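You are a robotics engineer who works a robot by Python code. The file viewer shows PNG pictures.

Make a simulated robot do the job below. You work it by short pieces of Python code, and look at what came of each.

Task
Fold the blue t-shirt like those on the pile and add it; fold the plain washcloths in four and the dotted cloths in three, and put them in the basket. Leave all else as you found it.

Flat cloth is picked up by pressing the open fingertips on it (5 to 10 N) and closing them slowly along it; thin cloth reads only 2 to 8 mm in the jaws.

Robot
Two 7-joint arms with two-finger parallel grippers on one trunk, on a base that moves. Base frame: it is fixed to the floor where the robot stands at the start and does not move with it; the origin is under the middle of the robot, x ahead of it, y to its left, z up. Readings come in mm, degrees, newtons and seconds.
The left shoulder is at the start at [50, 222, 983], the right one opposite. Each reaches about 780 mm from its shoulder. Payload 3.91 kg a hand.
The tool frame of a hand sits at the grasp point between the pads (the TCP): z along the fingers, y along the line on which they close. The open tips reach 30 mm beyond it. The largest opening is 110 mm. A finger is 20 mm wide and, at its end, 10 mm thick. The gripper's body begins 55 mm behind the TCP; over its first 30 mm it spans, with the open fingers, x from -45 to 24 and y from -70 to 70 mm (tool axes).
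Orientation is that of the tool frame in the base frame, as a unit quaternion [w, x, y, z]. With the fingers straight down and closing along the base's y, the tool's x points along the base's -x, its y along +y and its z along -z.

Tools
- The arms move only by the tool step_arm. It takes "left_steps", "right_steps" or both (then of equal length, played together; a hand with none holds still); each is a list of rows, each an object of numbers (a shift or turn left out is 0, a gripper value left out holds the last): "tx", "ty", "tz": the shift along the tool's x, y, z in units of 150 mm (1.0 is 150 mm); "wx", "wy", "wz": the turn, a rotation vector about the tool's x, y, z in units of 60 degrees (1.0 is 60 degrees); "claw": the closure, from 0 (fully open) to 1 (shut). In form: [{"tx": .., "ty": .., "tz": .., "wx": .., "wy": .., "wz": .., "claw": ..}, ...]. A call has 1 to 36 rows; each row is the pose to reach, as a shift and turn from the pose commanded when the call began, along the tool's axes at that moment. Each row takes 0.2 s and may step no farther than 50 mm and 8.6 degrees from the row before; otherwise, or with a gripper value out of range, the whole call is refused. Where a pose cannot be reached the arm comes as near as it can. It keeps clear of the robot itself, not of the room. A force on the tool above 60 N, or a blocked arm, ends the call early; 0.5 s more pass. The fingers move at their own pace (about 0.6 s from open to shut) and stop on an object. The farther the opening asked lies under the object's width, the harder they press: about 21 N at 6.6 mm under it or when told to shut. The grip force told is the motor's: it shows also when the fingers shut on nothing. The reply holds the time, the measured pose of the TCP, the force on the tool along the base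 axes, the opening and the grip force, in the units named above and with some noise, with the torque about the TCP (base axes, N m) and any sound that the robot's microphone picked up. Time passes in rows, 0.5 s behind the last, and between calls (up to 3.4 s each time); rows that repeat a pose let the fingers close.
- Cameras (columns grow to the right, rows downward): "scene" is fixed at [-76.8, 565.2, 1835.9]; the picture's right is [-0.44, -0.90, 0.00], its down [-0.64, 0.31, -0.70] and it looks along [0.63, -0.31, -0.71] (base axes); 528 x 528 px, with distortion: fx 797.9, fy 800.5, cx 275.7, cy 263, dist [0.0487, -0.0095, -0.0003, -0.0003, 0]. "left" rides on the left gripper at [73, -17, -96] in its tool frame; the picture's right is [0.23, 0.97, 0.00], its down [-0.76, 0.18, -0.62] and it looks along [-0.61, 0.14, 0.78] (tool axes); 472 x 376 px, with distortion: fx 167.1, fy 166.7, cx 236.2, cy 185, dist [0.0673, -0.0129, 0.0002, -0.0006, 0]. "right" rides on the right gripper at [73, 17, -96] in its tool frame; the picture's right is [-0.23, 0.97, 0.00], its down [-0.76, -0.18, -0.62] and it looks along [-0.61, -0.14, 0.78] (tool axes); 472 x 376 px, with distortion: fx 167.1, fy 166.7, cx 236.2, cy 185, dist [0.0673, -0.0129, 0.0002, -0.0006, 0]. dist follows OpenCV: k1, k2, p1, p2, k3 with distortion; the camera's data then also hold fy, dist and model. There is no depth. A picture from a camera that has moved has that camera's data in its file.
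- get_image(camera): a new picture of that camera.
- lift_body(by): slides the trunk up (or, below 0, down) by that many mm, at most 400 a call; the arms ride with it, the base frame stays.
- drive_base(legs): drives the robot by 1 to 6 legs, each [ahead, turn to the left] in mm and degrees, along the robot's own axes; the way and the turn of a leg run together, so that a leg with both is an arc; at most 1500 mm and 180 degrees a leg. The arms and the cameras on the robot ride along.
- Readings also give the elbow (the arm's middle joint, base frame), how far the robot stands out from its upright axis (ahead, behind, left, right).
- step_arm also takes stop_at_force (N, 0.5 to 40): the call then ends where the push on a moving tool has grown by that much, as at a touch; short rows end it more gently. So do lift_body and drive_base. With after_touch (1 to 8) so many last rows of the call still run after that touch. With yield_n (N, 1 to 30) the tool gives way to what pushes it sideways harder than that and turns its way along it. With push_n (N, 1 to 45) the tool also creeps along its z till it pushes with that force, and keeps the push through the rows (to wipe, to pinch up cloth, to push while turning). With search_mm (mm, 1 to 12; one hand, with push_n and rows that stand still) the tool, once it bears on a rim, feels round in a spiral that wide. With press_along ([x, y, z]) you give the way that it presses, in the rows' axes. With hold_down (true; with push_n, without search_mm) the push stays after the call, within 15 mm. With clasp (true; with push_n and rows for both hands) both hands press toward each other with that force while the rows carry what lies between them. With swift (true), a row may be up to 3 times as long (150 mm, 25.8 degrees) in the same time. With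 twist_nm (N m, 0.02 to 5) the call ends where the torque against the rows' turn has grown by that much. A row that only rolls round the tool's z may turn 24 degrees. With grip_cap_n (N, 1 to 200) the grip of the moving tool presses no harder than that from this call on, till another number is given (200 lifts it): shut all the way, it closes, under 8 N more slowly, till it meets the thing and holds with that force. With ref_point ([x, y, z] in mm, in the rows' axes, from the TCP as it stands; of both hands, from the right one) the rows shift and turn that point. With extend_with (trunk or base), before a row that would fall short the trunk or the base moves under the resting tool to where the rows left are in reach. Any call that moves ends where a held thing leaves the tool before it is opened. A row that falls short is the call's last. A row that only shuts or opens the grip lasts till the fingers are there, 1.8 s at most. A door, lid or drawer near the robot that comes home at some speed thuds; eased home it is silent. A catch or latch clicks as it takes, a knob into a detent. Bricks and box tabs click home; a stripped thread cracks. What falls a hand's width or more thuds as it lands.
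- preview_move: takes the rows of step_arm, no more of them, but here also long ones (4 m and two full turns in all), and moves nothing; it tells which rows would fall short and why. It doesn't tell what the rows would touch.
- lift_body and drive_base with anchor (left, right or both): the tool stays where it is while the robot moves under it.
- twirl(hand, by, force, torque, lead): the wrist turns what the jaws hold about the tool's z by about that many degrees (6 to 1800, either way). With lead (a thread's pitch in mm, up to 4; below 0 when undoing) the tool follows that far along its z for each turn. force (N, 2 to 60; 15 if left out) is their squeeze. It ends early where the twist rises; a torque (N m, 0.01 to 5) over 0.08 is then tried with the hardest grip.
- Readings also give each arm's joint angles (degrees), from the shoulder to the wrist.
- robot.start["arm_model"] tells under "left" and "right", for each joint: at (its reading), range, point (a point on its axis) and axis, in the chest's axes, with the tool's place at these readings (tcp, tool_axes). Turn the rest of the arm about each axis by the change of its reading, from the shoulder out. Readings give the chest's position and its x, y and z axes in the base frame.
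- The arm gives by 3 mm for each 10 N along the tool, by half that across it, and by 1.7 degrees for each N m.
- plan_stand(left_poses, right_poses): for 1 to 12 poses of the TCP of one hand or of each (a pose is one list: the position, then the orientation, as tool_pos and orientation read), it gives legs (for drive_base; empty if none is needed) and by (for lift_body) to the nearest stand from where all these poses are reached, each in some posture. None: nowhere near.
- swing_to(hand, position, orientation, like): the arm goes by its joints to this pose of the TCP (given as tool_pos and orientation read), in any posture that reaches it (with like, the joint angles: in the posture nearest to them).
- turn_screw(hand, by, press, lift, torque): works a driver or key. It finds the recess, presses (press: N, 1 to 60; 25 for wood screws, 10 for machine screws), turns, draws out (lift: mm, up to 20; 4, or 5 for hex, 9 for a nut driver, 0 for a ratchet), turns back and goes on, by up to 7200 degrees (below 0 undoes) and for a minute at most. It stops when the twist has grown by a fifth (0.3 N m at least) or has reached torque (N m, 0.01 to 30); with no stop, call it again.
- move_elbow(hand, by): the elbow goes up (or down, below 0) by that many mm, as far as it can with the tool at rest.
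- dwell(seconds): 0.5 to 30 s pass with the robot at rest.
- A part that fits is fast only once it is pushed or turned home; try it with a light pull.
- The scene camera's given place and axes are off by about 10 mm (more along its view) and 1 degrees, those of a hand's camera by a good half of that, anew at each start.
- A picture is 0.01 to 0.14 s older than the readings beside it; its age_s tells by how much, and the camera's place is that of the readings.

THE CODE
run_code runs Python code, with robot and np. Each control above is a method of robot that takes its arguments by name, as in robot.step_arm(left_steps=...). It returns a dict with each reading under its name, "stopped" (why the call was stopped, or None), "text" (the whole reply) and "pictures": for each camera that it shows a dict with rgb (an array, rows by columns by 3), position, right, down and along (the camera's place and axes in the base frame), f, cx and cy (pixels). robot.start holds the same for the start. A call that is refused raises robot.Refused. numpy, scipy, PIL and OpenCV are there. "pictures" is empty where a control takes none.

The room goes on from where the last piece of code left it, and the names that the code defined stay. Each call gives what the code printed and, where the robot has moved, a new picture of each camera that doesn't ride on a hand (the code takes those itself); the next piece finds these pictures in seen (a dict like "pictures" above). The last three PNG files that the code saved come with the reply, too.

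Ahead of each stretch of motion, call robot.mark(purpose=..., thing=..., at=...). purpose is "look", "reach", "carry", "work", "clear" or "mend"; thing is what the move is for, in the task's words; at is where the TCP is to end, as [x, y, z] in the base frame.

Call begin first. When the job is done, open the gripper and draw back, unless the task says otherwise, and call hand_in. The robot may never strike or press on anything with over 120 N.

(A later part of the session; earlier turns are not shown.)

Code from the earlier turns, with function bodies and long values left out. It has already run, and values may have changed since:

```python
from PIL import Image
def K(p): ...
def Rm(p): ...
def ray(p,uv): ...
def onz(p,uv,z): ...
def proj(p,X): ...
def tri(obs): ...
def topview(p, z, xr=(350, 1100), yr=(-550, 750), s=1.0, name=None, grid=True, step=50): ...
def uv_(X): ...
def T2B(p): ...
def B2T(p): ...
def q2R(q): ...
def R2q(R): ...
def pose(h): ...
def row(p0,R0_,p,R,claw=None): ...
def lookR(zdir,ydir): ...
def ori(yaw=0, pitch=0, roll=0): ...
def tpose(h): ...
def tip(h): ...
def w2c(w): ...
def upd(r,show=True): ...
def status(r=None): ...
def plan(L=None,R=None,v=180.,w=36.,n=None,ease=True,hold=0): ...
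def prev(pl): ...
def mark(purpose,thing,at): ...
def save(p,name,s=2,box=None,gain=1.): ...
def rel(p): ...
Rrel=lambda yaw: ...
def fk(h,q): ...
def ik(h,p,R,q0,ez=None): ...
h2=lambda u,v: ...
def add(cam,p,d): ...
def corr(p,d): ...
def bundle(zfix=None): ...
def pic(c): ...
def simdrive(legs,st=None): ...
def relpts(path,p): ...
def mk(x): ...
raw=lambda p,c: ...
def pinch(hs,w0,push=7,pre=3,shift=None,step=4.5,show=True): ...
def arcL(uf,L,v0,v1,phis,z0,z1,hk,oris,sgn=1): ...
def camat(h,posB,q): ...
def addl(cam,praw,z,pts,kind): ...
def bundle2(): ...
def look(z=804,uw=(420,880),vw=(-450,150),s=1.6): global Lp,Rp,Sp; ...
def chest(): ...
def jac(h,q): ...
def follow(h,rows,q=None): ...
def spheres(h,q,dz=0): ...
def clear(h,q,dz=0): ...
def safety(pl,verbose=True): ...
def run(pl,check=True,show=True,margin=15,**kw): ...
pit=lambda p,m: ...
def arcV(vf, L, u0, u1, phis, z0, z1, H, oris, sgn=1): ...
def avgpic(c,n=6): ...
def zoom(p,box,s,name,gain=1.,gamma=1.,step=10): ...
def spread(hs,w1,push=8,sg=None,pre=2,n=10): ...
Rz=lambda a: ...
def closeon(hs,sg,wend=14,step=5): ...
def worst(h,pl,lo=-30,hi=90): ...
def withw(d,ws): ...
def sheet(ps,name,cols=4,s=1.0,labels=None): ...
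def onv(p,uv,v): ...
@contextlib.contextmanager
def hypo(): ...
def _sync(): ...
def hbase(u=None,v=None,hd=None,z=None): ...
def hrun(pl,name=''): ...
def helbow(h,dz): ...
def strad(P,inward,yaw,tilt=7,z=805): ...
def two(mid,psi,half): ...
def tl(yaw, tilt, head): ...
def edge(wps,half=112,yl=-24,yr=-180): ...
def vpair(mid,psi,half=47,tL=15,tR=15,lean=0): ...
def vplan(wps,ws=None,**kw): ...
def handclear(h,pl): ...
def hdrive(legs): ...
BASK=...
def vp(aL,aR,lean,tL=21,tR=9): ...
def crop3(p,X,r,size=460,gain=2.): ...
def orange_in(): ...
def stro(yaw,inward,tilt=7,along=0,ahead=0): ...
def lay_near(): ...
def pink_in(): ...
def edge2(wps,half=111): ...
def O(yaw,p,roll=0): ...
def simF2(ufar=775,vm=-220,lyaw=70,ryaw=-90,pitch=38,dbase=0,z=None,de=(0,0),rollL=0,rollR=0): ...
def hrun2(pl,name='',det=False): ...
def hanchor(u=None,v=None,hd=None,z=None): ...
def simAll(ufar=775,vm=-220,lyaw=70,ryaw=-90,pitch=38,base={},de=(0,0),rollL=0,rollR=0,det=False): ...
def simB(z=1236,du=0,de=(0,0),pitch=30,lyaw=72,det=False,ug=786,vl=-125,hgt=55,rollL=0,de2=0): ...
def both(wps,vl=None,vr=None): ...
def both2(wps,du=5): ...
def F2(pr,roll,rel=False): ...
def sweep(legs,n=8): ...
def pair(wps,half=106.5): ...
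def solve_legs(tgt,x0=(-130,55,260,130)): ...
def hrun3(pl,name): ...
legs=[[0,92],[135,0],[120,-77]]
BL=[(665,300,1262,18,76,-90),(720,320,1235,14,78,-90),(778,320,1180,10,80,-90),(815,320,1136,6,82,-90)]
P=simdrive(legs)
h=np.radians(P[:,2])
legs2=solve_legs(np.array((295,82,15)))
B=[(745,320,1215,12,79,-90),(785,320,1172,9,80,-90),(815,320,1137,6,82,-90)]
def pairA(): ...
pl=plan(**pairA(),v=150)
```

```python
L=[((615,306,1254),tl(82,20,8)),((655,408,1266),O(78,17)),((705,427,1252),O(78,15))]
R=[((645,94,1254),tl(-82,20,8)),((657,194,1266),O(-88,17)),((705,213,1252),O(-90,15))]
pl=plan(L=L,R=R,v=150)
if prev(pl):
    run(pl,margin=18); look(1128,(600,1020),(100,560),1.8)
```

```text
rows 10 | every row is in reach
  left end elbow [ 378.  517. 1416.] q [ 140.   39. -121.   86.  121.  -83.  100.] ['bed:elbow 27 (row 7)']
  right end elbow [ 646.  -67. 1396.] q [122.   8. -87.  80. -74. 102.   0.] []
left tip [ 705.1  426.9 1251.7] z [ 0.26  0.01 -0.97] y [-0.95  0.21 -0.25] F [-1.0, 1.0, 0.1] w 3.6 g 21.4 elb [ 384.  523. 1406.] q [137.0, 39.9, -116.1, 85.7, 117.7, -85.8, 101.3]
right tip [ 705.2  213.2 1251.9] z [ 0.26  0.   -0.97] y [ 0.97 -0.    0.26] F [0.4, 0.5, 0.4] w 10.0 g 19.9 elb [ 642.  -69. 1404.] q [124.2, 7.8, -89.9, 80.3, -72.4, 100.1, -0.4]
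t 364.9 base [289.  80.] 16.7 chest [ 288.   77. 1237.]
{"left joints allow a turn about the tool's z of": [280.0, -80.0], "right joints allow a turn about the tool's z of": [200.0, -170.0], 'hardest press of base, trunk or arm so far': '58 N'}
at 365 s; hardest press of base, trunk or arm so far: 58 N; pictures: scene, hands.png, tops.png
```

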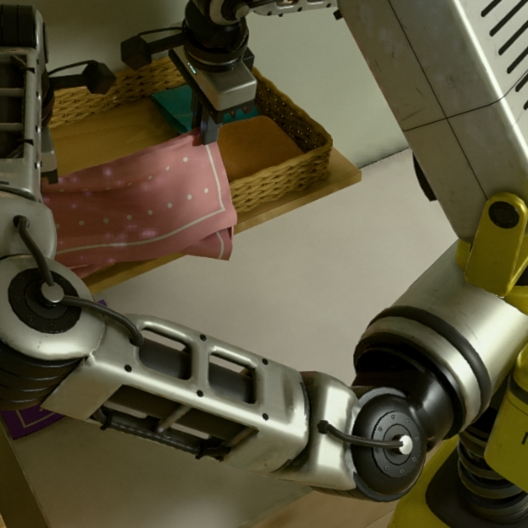

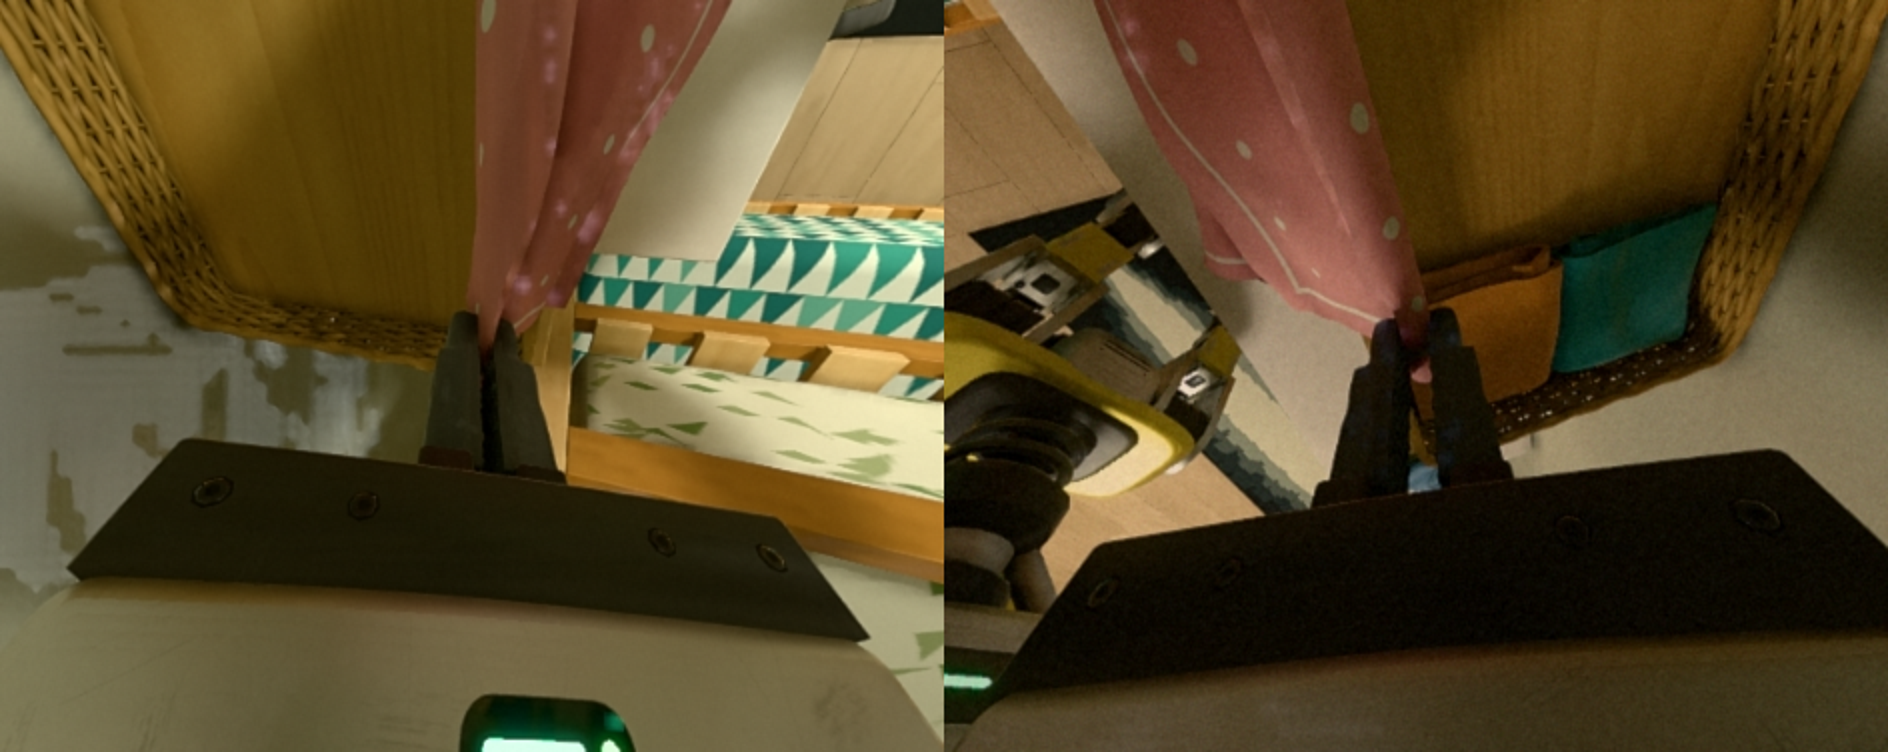

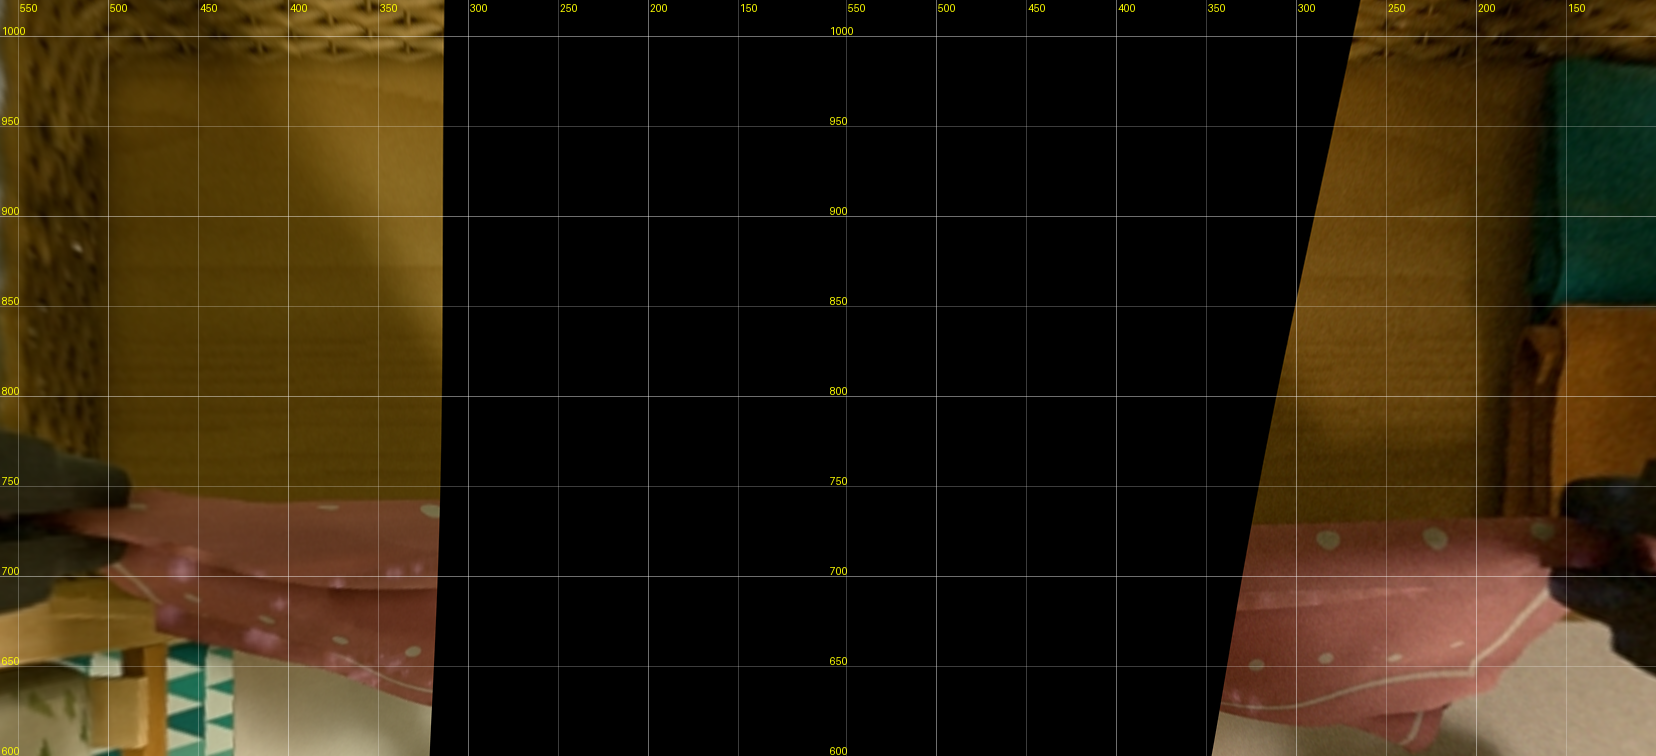

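```python
B=[(750,322,1220,12,79,-90),(790,323,1178,8,80,-90),(818,323,1138,4,82,-90)]
pl=plan(**pair(B,half=107),v=100); [handclear(h,pl) for h in('left','right')]
if prev(pl):
    run(pl,margin=18); look(1132,(660,920),(150,520),2.2)
```

```text
left hand to basket {'front': (56, 3), 'left': (39, 10)}
   right hand to basket {'front': (58, 3)}
rows 10 | every row is in reach
  left end elbow [ 515.  444. 1340.] q [ 113.   16. -118.   44.  120.  -87.   88.] ['basketfront:hand 58 (row 10)', 'bed:elbow 37 (row 1)']
  right end elbow [ 675.  -40. 1323.] q [107.   4. -97.  55. -77.  94. -23.] ['basketfront:hand 56 (row 10)']
left tip [ 818.9  428.9 1138.9] z [ 0.07 -0.01 -1.  ] y [-0.99  0.14 -0.07] F [0.3, 2.3, 0.5] w 3.6 g 21.1 elb [ 515.  444. 1337.] q [112.3, 15.6, -117.1, 43.2, 119.5, -87.9, 87.9]
right tip [ 817.7  215.4 1137.5] z [ 0.07  0.   -1.  ] y [ 1.   -0.    0.07] F [-1.7, 0.9, 0.5] w 10.0 g 20.2 elb [ 675.  -42. 1321.] q [107.1, 4.7, -95.9, 55.5, -77.1, 94.3, -22.6]
t 367.7 base [289.  80.] 16.7 chest [ 288.   78. 1235.]
{"left joints allow a turn about the tool's z of": [260.0, -90.0], "right joints allow a turn about the tool's z of": [200.0, -150.0], 'hardest press of base, trunk or arm so far': '58 N'}
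at 368 s; hardest press of base, trunk or arm so far: 58 N; pictures: scene, hands.png, tops.png
```

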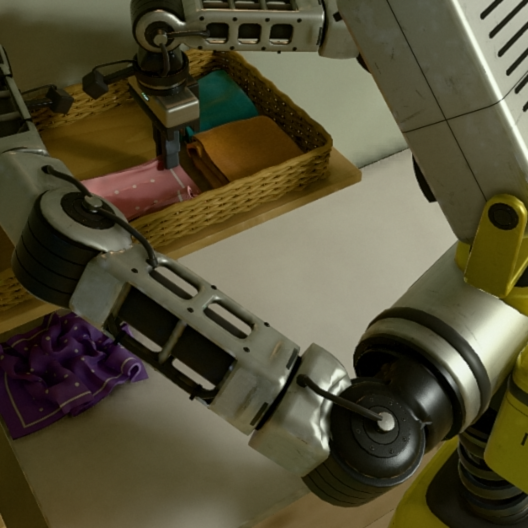

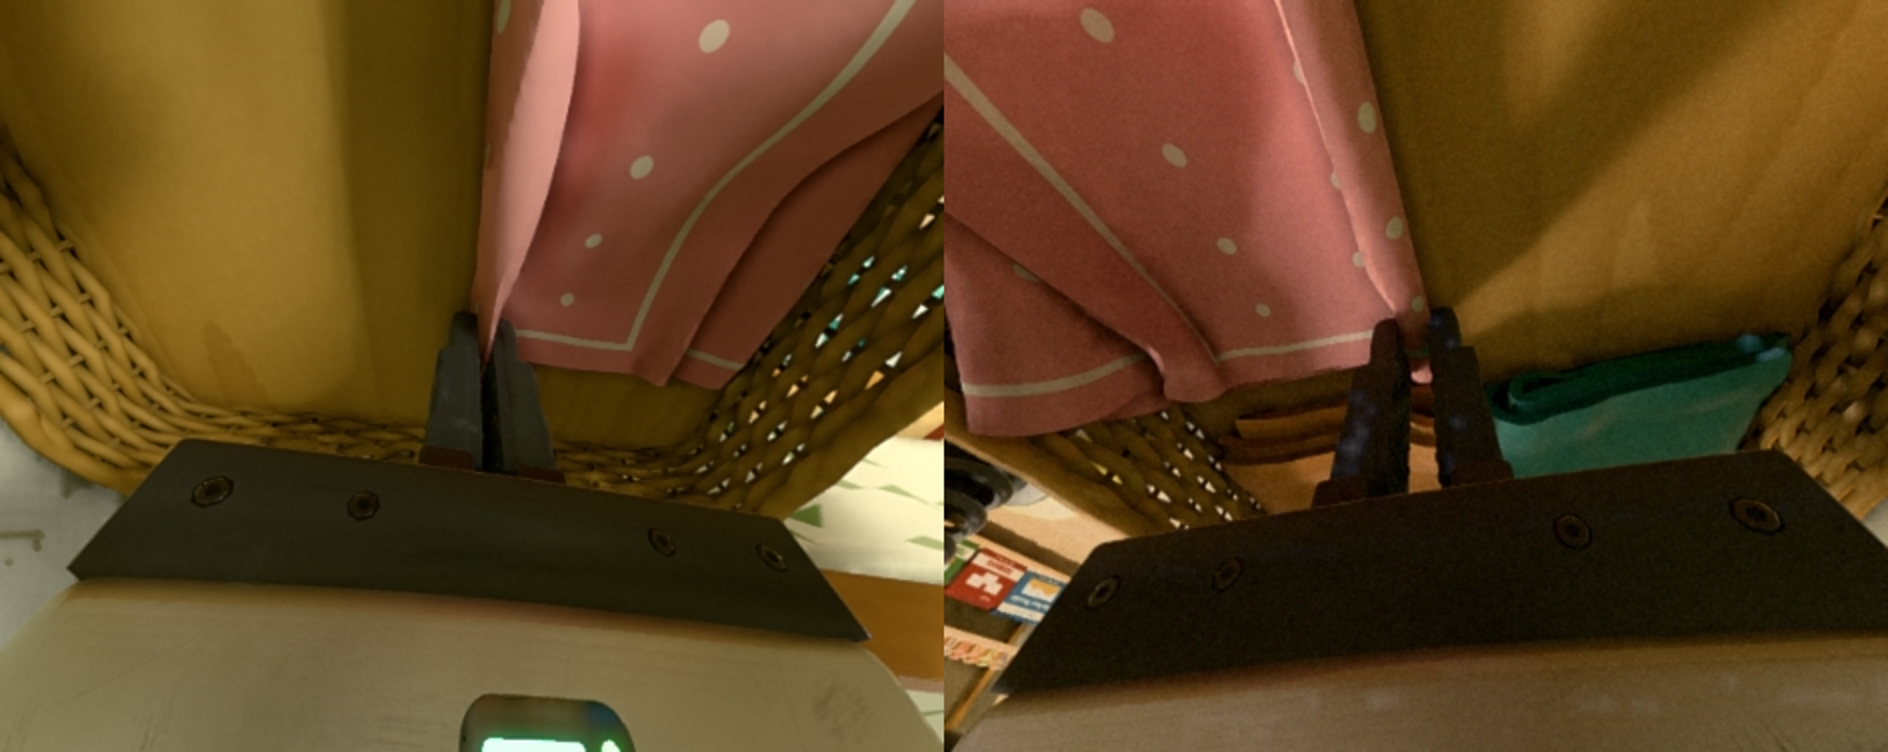

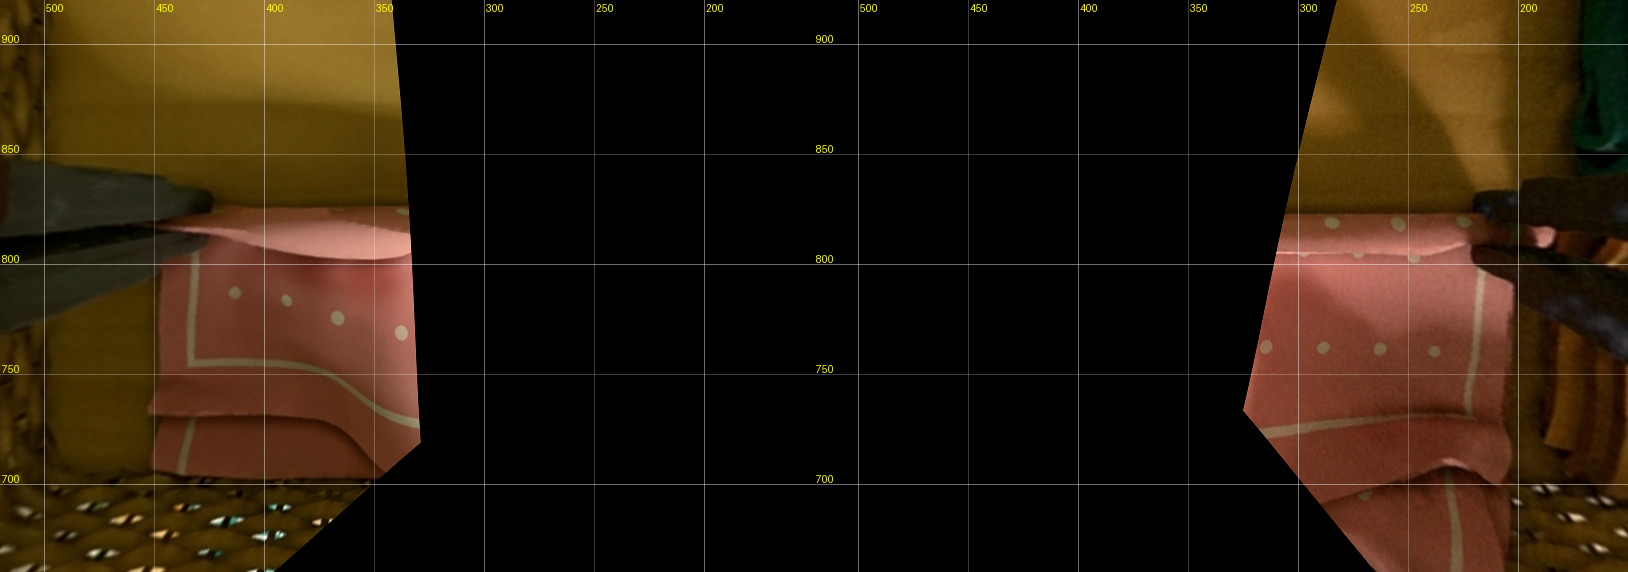

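```python
pl=plan(L=[((829,429,1135),O(84,4))],R=[((839,215,1135),O(-90,4))],v=50)
if prev(pl):
    run(pl,margin=18); look(1132,(660,920),(150,520),2.2)
```

```text
rows 4 | every row is in reach
  left end elbow [ 526.  429. 1329.] q [ 110.   12. -117.   37.  120.  -89.   87.] ['basketfront:hand 60 (row 1)']
  right end elbow [ 672.  -28. 1316.] q [106.   2. -96.  47. -78.  95. -28.] ['basketfront:hand 57 (row 1)']
left tip [ 827.9  429.  1135.5] z [ 0.07  0.   -1.  ] y [-0.99  0.1  -0.07] F [0.1, 0.7, 1.0] w 3.6 g 21.0 elb [ 525.  431. 1330.] q [110.5, 12.5, -117.1, 37.2, 119.2, -89.2, 87.8]
right tip [ 838.6  215.2 1134.8] z [ 0.07 -0.01 -1.  ] y [ 1.   -0.    0.07] F [0.4, 1.1, -0.8] w 10.0 g 20.1 elb [ 672.  -26. 1315.] q [106.0, 1.5, -96.5, 46.4, -77.7, 95.1, -28.5]
t 368.9 base [289.  80.] 16.7 chest [ 288.   78. 1235.]
{"left joints allow a turn about the tool's z of": [260.0, -90.0], "right joints allow a turn about the tool's z of": [200.0, -140.0], 'hardest press of base, trunk or arm so far': '58 N'}
at 369 s; hardest press of base, trunk or arm so far: 58 N; pictures: scene, hands.png, tops.png
```

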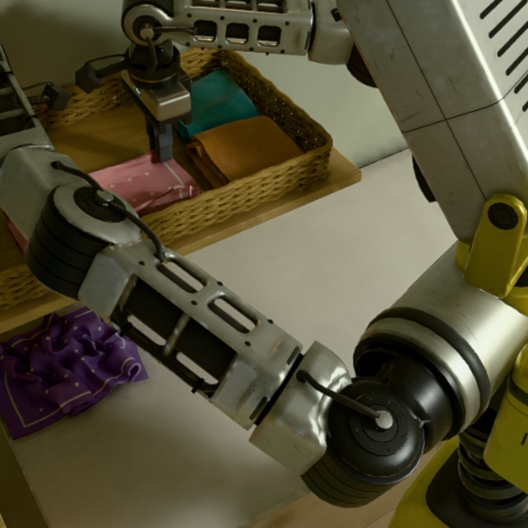

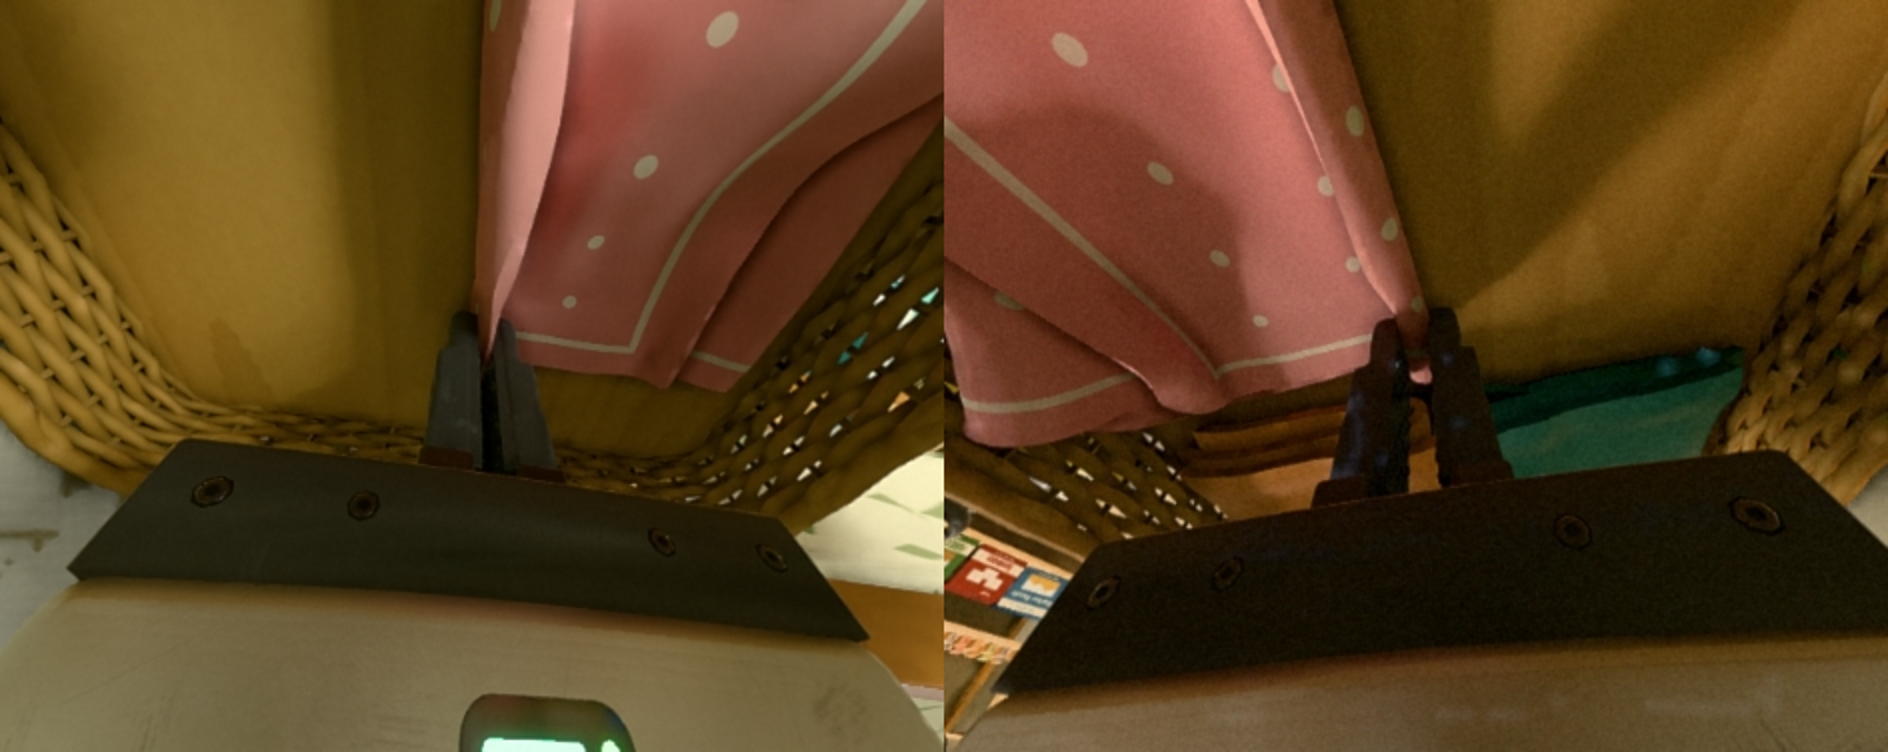

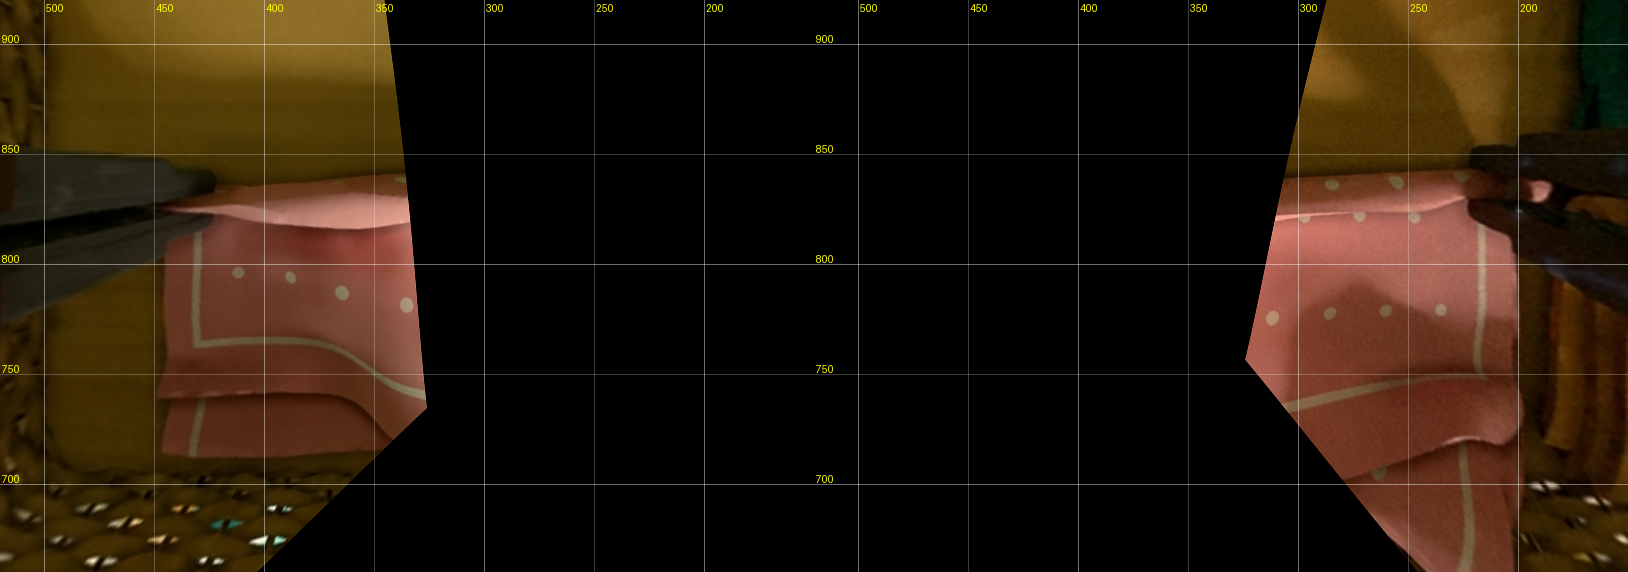

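```python
Sa=avgpic('scene');La=avgpic('left');Ra=avgpic('right')
zoom(Sa,(90,130,230,230),8,'z.png',gain=1.3)
zoom(Ra,(0,60,200,250),6,'z3.png',gain=1.4)
print(tri([(Sa,(199,191)),(Ra,(13,219))]))
```

```text
(array([ 699.7,  230.4, 1172.3]), [np.float64(6.3), np.float64(6.3)])
at 369 s; hardest press of base, trunk or arm so far: 58 N; pictures: z.png, z3.png
```

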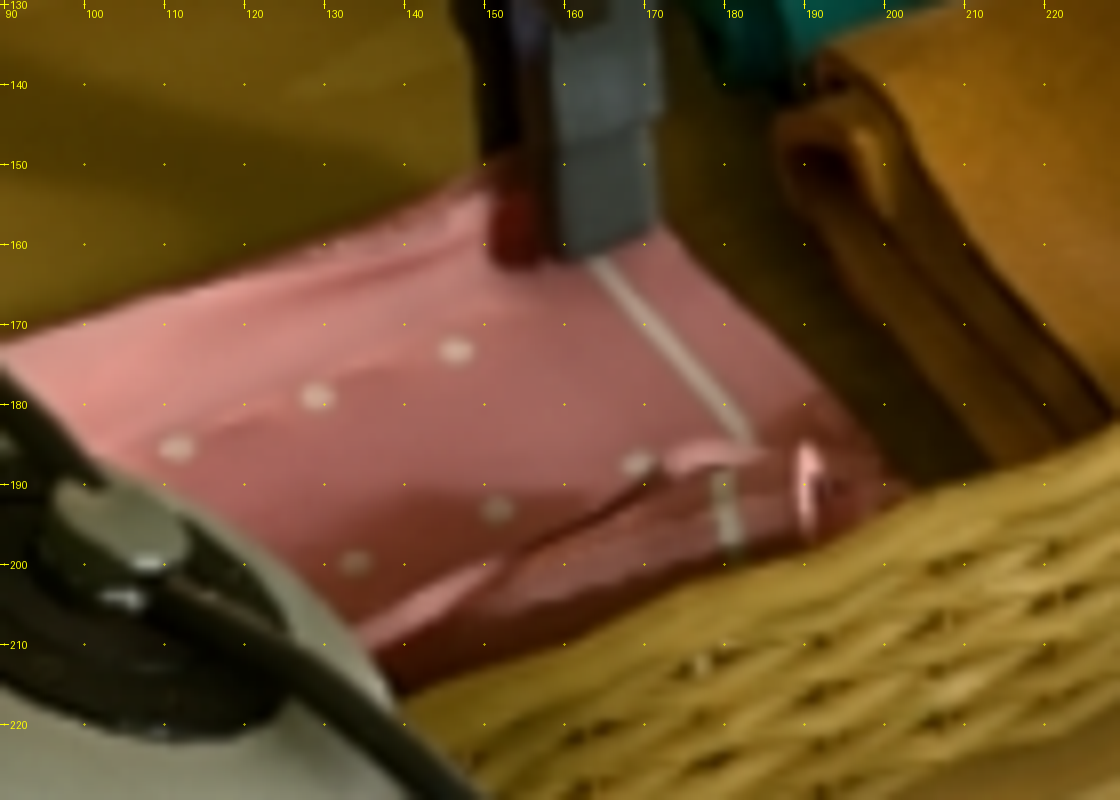

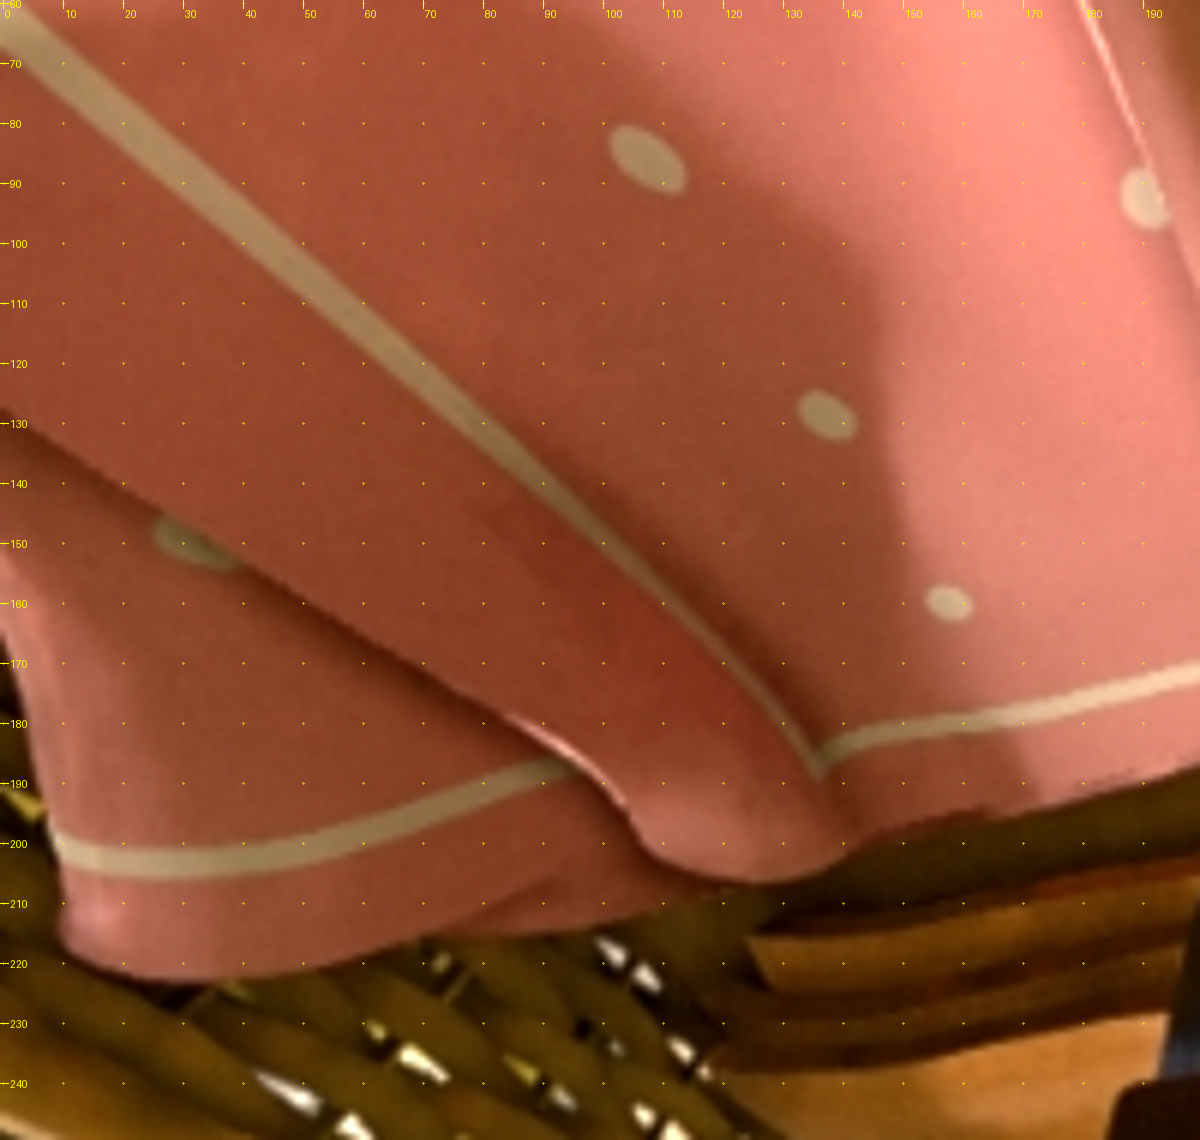

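```python
mark('clear','pink dotted cloth',(830,322,1195))
L=[((838,429,1135),O(84,5),22),((858,429,1139),O(84,9),24),((868,429,1148),O(84,12),24),((840,425,1195),O(82,12),24)]
R=[((845,215,1135),O(-90,5),24),((863,215,1138),O(-90,8),24),((872,215,1147),O(-90,10),24),((840,217,1195),O(-90,12),24)]
pl=plan(L=L,R=R,v=60); [handclear(h,pl) for h in('left','right')]
if prev(pl):
    run(pl,margin=18); look(1134,(660,920),(150,520),2.2)
    Sa=avgpic('scene'); zoom(Sa,(0,110,240,290),5,'z.png',gain=1.3)
```

```text
left hand to basket {'left': (35, 3)}
   right hand to basket {}
rows 10 | every row is in reach
  left end elbow [ 510.  435. 1358.] q [ 117.   14. -115.   40.  119.  -86.   87.] ['basketfront:hand 66 (row 1)', 'wall:hand 69 (row 4)']
  right end elbow [ 662.  -32. 1350.] q [113.   2. -96.  50. -80.  95. -26.] ['basketfront:elbow 69 (row 3)', 'wall:hand 62 (row 4)']
left tip [ 840.7  425.2 1194.1] z [ 0.21  0.   -0.98] y [-0.97  0.14 -0.21] F [-0.6, 2.7, 0.7] w 22.6 g 0.0 elb [ 510.  434. 1360.] q [116.8, 14.0, -117.1, 40.2, 120.5, -85.7, 87.4]
right tip [ 840.7  216.8 1195.4] z [ 0.2   0.   -0.98] y [0.98 0.   0.2 ] F [-0.1, 0.5, -1.7] w 24.0 g 0.2 elb [ 661.  -31. 1350.] q [112.8, 1.9, -95.9, 49.6, -79.9, 95.9, -26.4]
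t 371.4 base [289.  80.] 16.7 chest [ 289.   78. 1236.]
{"left joints allow a turn about the tool's z of": [260.0, -90.0], "right joints allow a turn about the tool's z of": [200.0, -140.0], 'hardest press of base, trunk or arm so far': '58 N'}
at 371 s; hardest press of base, trunk or arm so far: 58 N; pictures: scene, hands.png, tops.png, z.png
```

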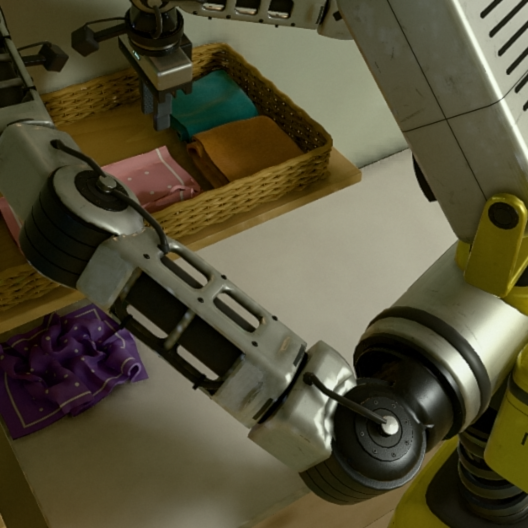

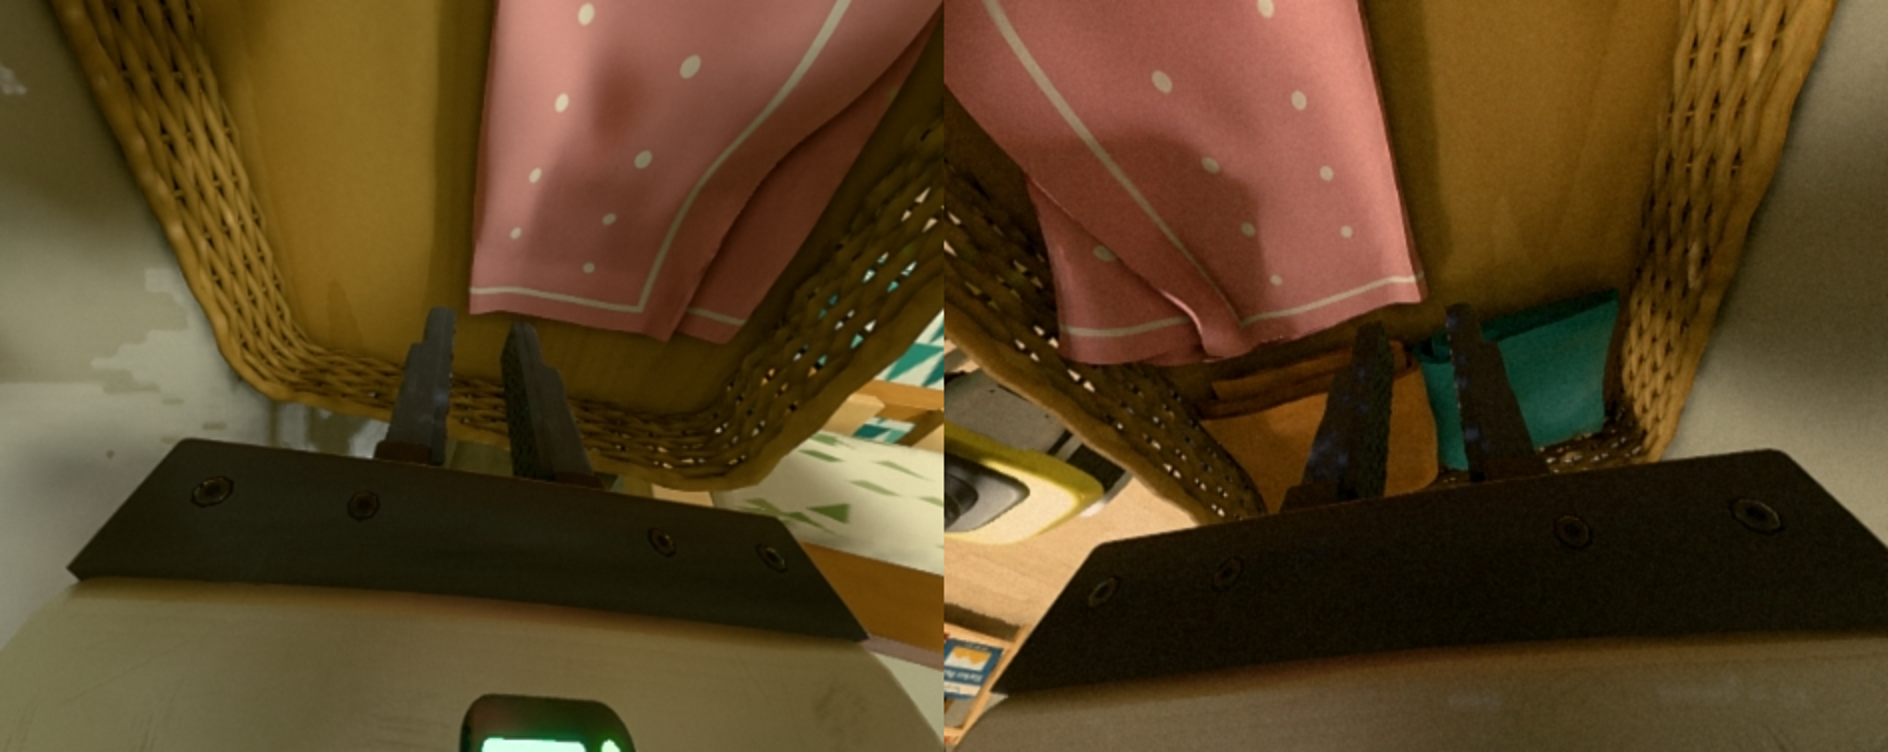

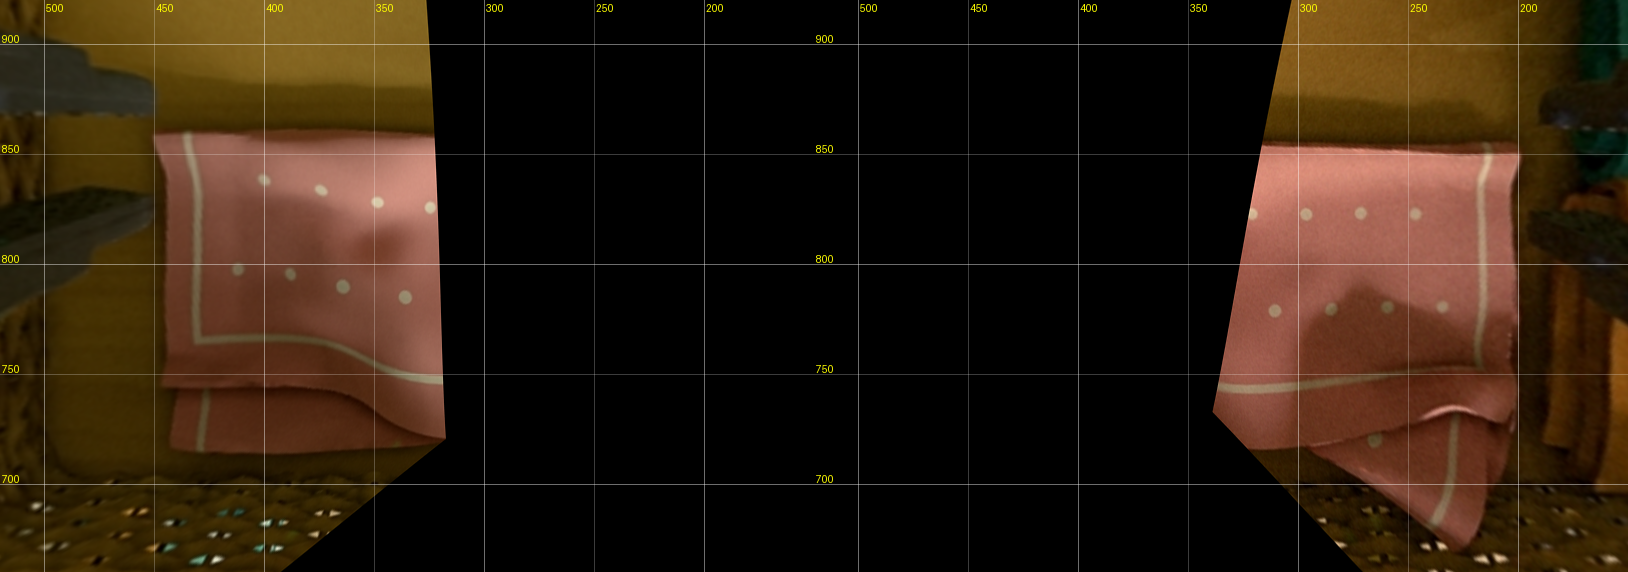

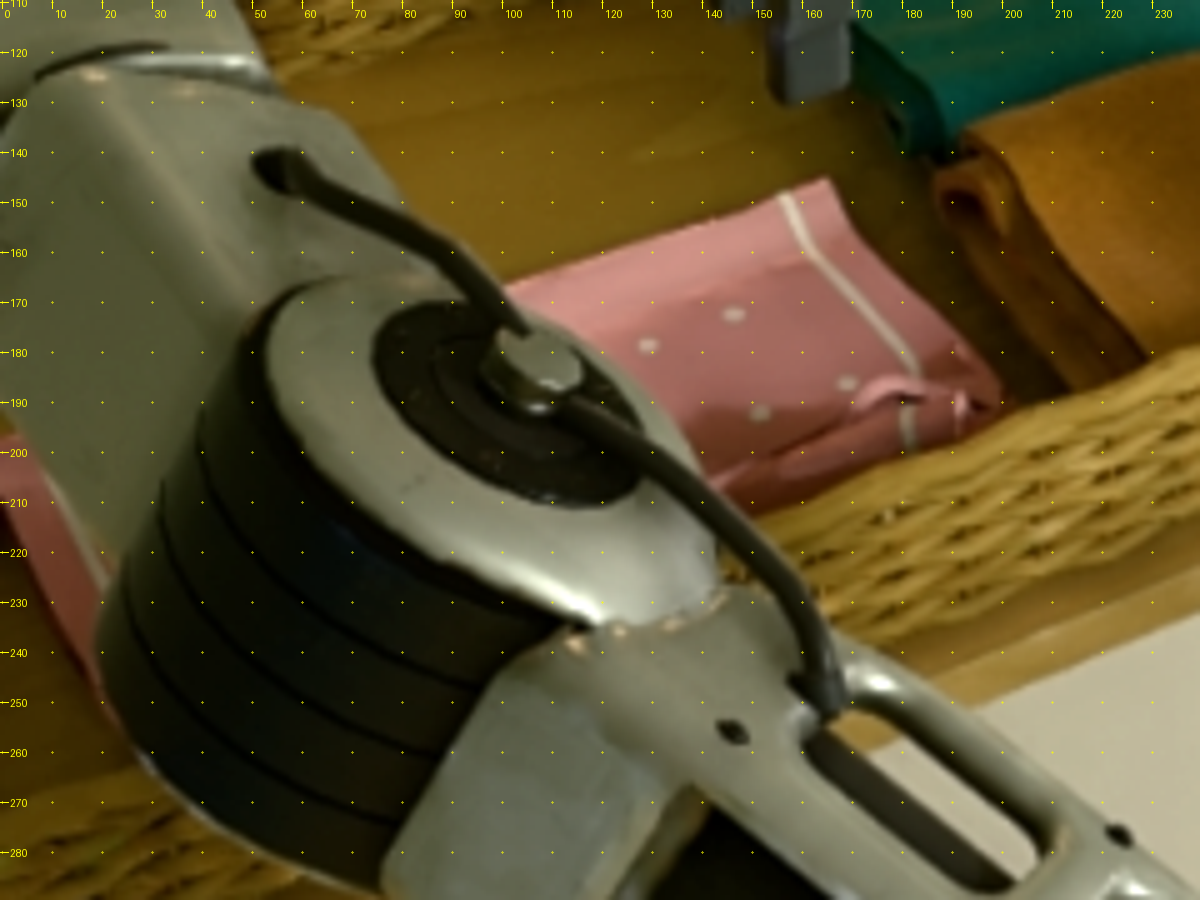

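```python
Rold=Ra; Ra=avgpic('right')
zoom(Ra,(20,60,200,200),6,'z3.png',gain=1.5)
print(tri([(Rold,(11,217)),(Ra,(60,177))]),tri([(Sa,(191.5,190)),(Ra,(60,177))]))
print('line',tri([(Rold,(9.5,201)),(Ra,(58.5,164))]),tri([(Sa,(181,195)),(Ra,(58.5,164))]))
print('dot',tri([(Rold,(32,150)),(Ra,(80,127))]))
print('bcorner',tri([(Rold,(136,187)),(Ra,(149,163))]))
print('dot top',tri([(Rold,(157.5,160)),(Ra,(166,140))]))
```

```text
(array([ 705.2,  239.9, 1172.1]), [np.float64(0.5), np.float64(0.5)]) (array([ 705.6,  236.7, 1174.9]), [np.float64(4.4), np.float64(4.4)])
line (array([ 708.8,  248.1, 1167.9]), [np.float64(0.8), np.float64(0.8)]) (array([ 710. ,  247.4, 1170.3]), [np.float64(2.0), np.float64(2.0)])
dot (array([ 733.7,  267.6, 1156.2]), [np.float64(0.2), np.float64(0.2)])
bcorner (array([ 753.8,  218.2, 1137.5]), [np.float64(1.2), np.float64(1.2)])
dot top (array([ 780.1,  234.7, 1133.5]), [np.float64(1.1), np.float64(1.1)])
at 371 s; hardest press of base, trunk or arm so far: 58 N; pictures: z3.png
```

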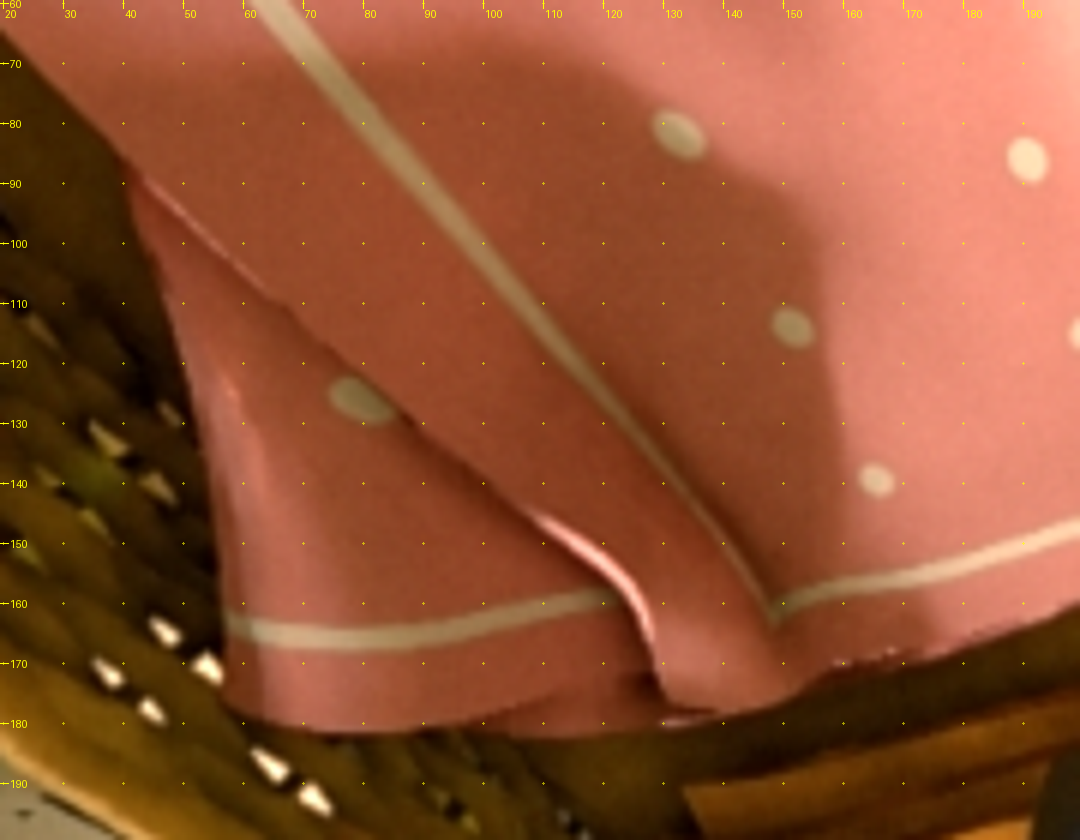

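```python
def polytri(pa,ptsA,pb,ptsB):
    B=np.array(ptsB,float); t=np.linspace(0,len(B)-1,200); Bi=np.c_[np.interp(t,range(len(B)),B[:,0]),np.interp(t,range(len(B)),B[:,1])]
    out=[]
    for a in ptsA:
        r=[tri([(pa,a),(pb,b)]) for b in Bi]; i=int(np.argmin([x[1][0] for x in r])); out.append((r[i][0],r[i][1][0]))
    return out
lineNew=[(58.5,164),(70,165.5),(85,165.7),(100,162.5),(112,159.8),(122,158.2)]
lineOld=[(9.5,201),(25,203),(45,202),(62,197),(80,190),(95,186.5)]
for X,e in polytri(Ra,lineNew,Rold,lineOld): print(X,e,np.linalg.norm(X-[733.7,267.6,1156.2]).round(1))
edgeNew=[(58,178),(70,181.3),(85,181.3),(100,178.5),(112,174.5)]
edgeOld=[(11,217),(25,222.5),(50,221),(70,215),(92,206)]
for X,e in polytri(Ra,edgeNew,Rold,edgeOld): print('edge',X,e)
La=avgpic('left'); zoom(La,(280,0,472,190),5,'z2.png',gain=1.5)
```

```text
[ 708.8  248.1 1167.9] 0.8 33.7
[ 716.1  246.1 1170.1] 0.0 31.1
[ 723.9  242.5 1168.9] 0.0 29.8
[ 731.6  240.  1163.8] 0.0 28.7
[ 733.9  235.7 1152. ] 0.0 32.2
[ 743.5  236.3 1154.8] 0.8 32.8
edge [ 701.6  238.8 1170.1] 0.6
edge [ 708.9  235.3 1173.2] 0.0
edge [ 717.4  231.7 1172.9] 0.0
edge [ 725.9  229.  1169.4] 0.0
edge [ 732.8  227.4 1164.4] 0.0
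at 371 s; hardest press of base, trunk or arm so far: 58 N; pictures: z2.png
```

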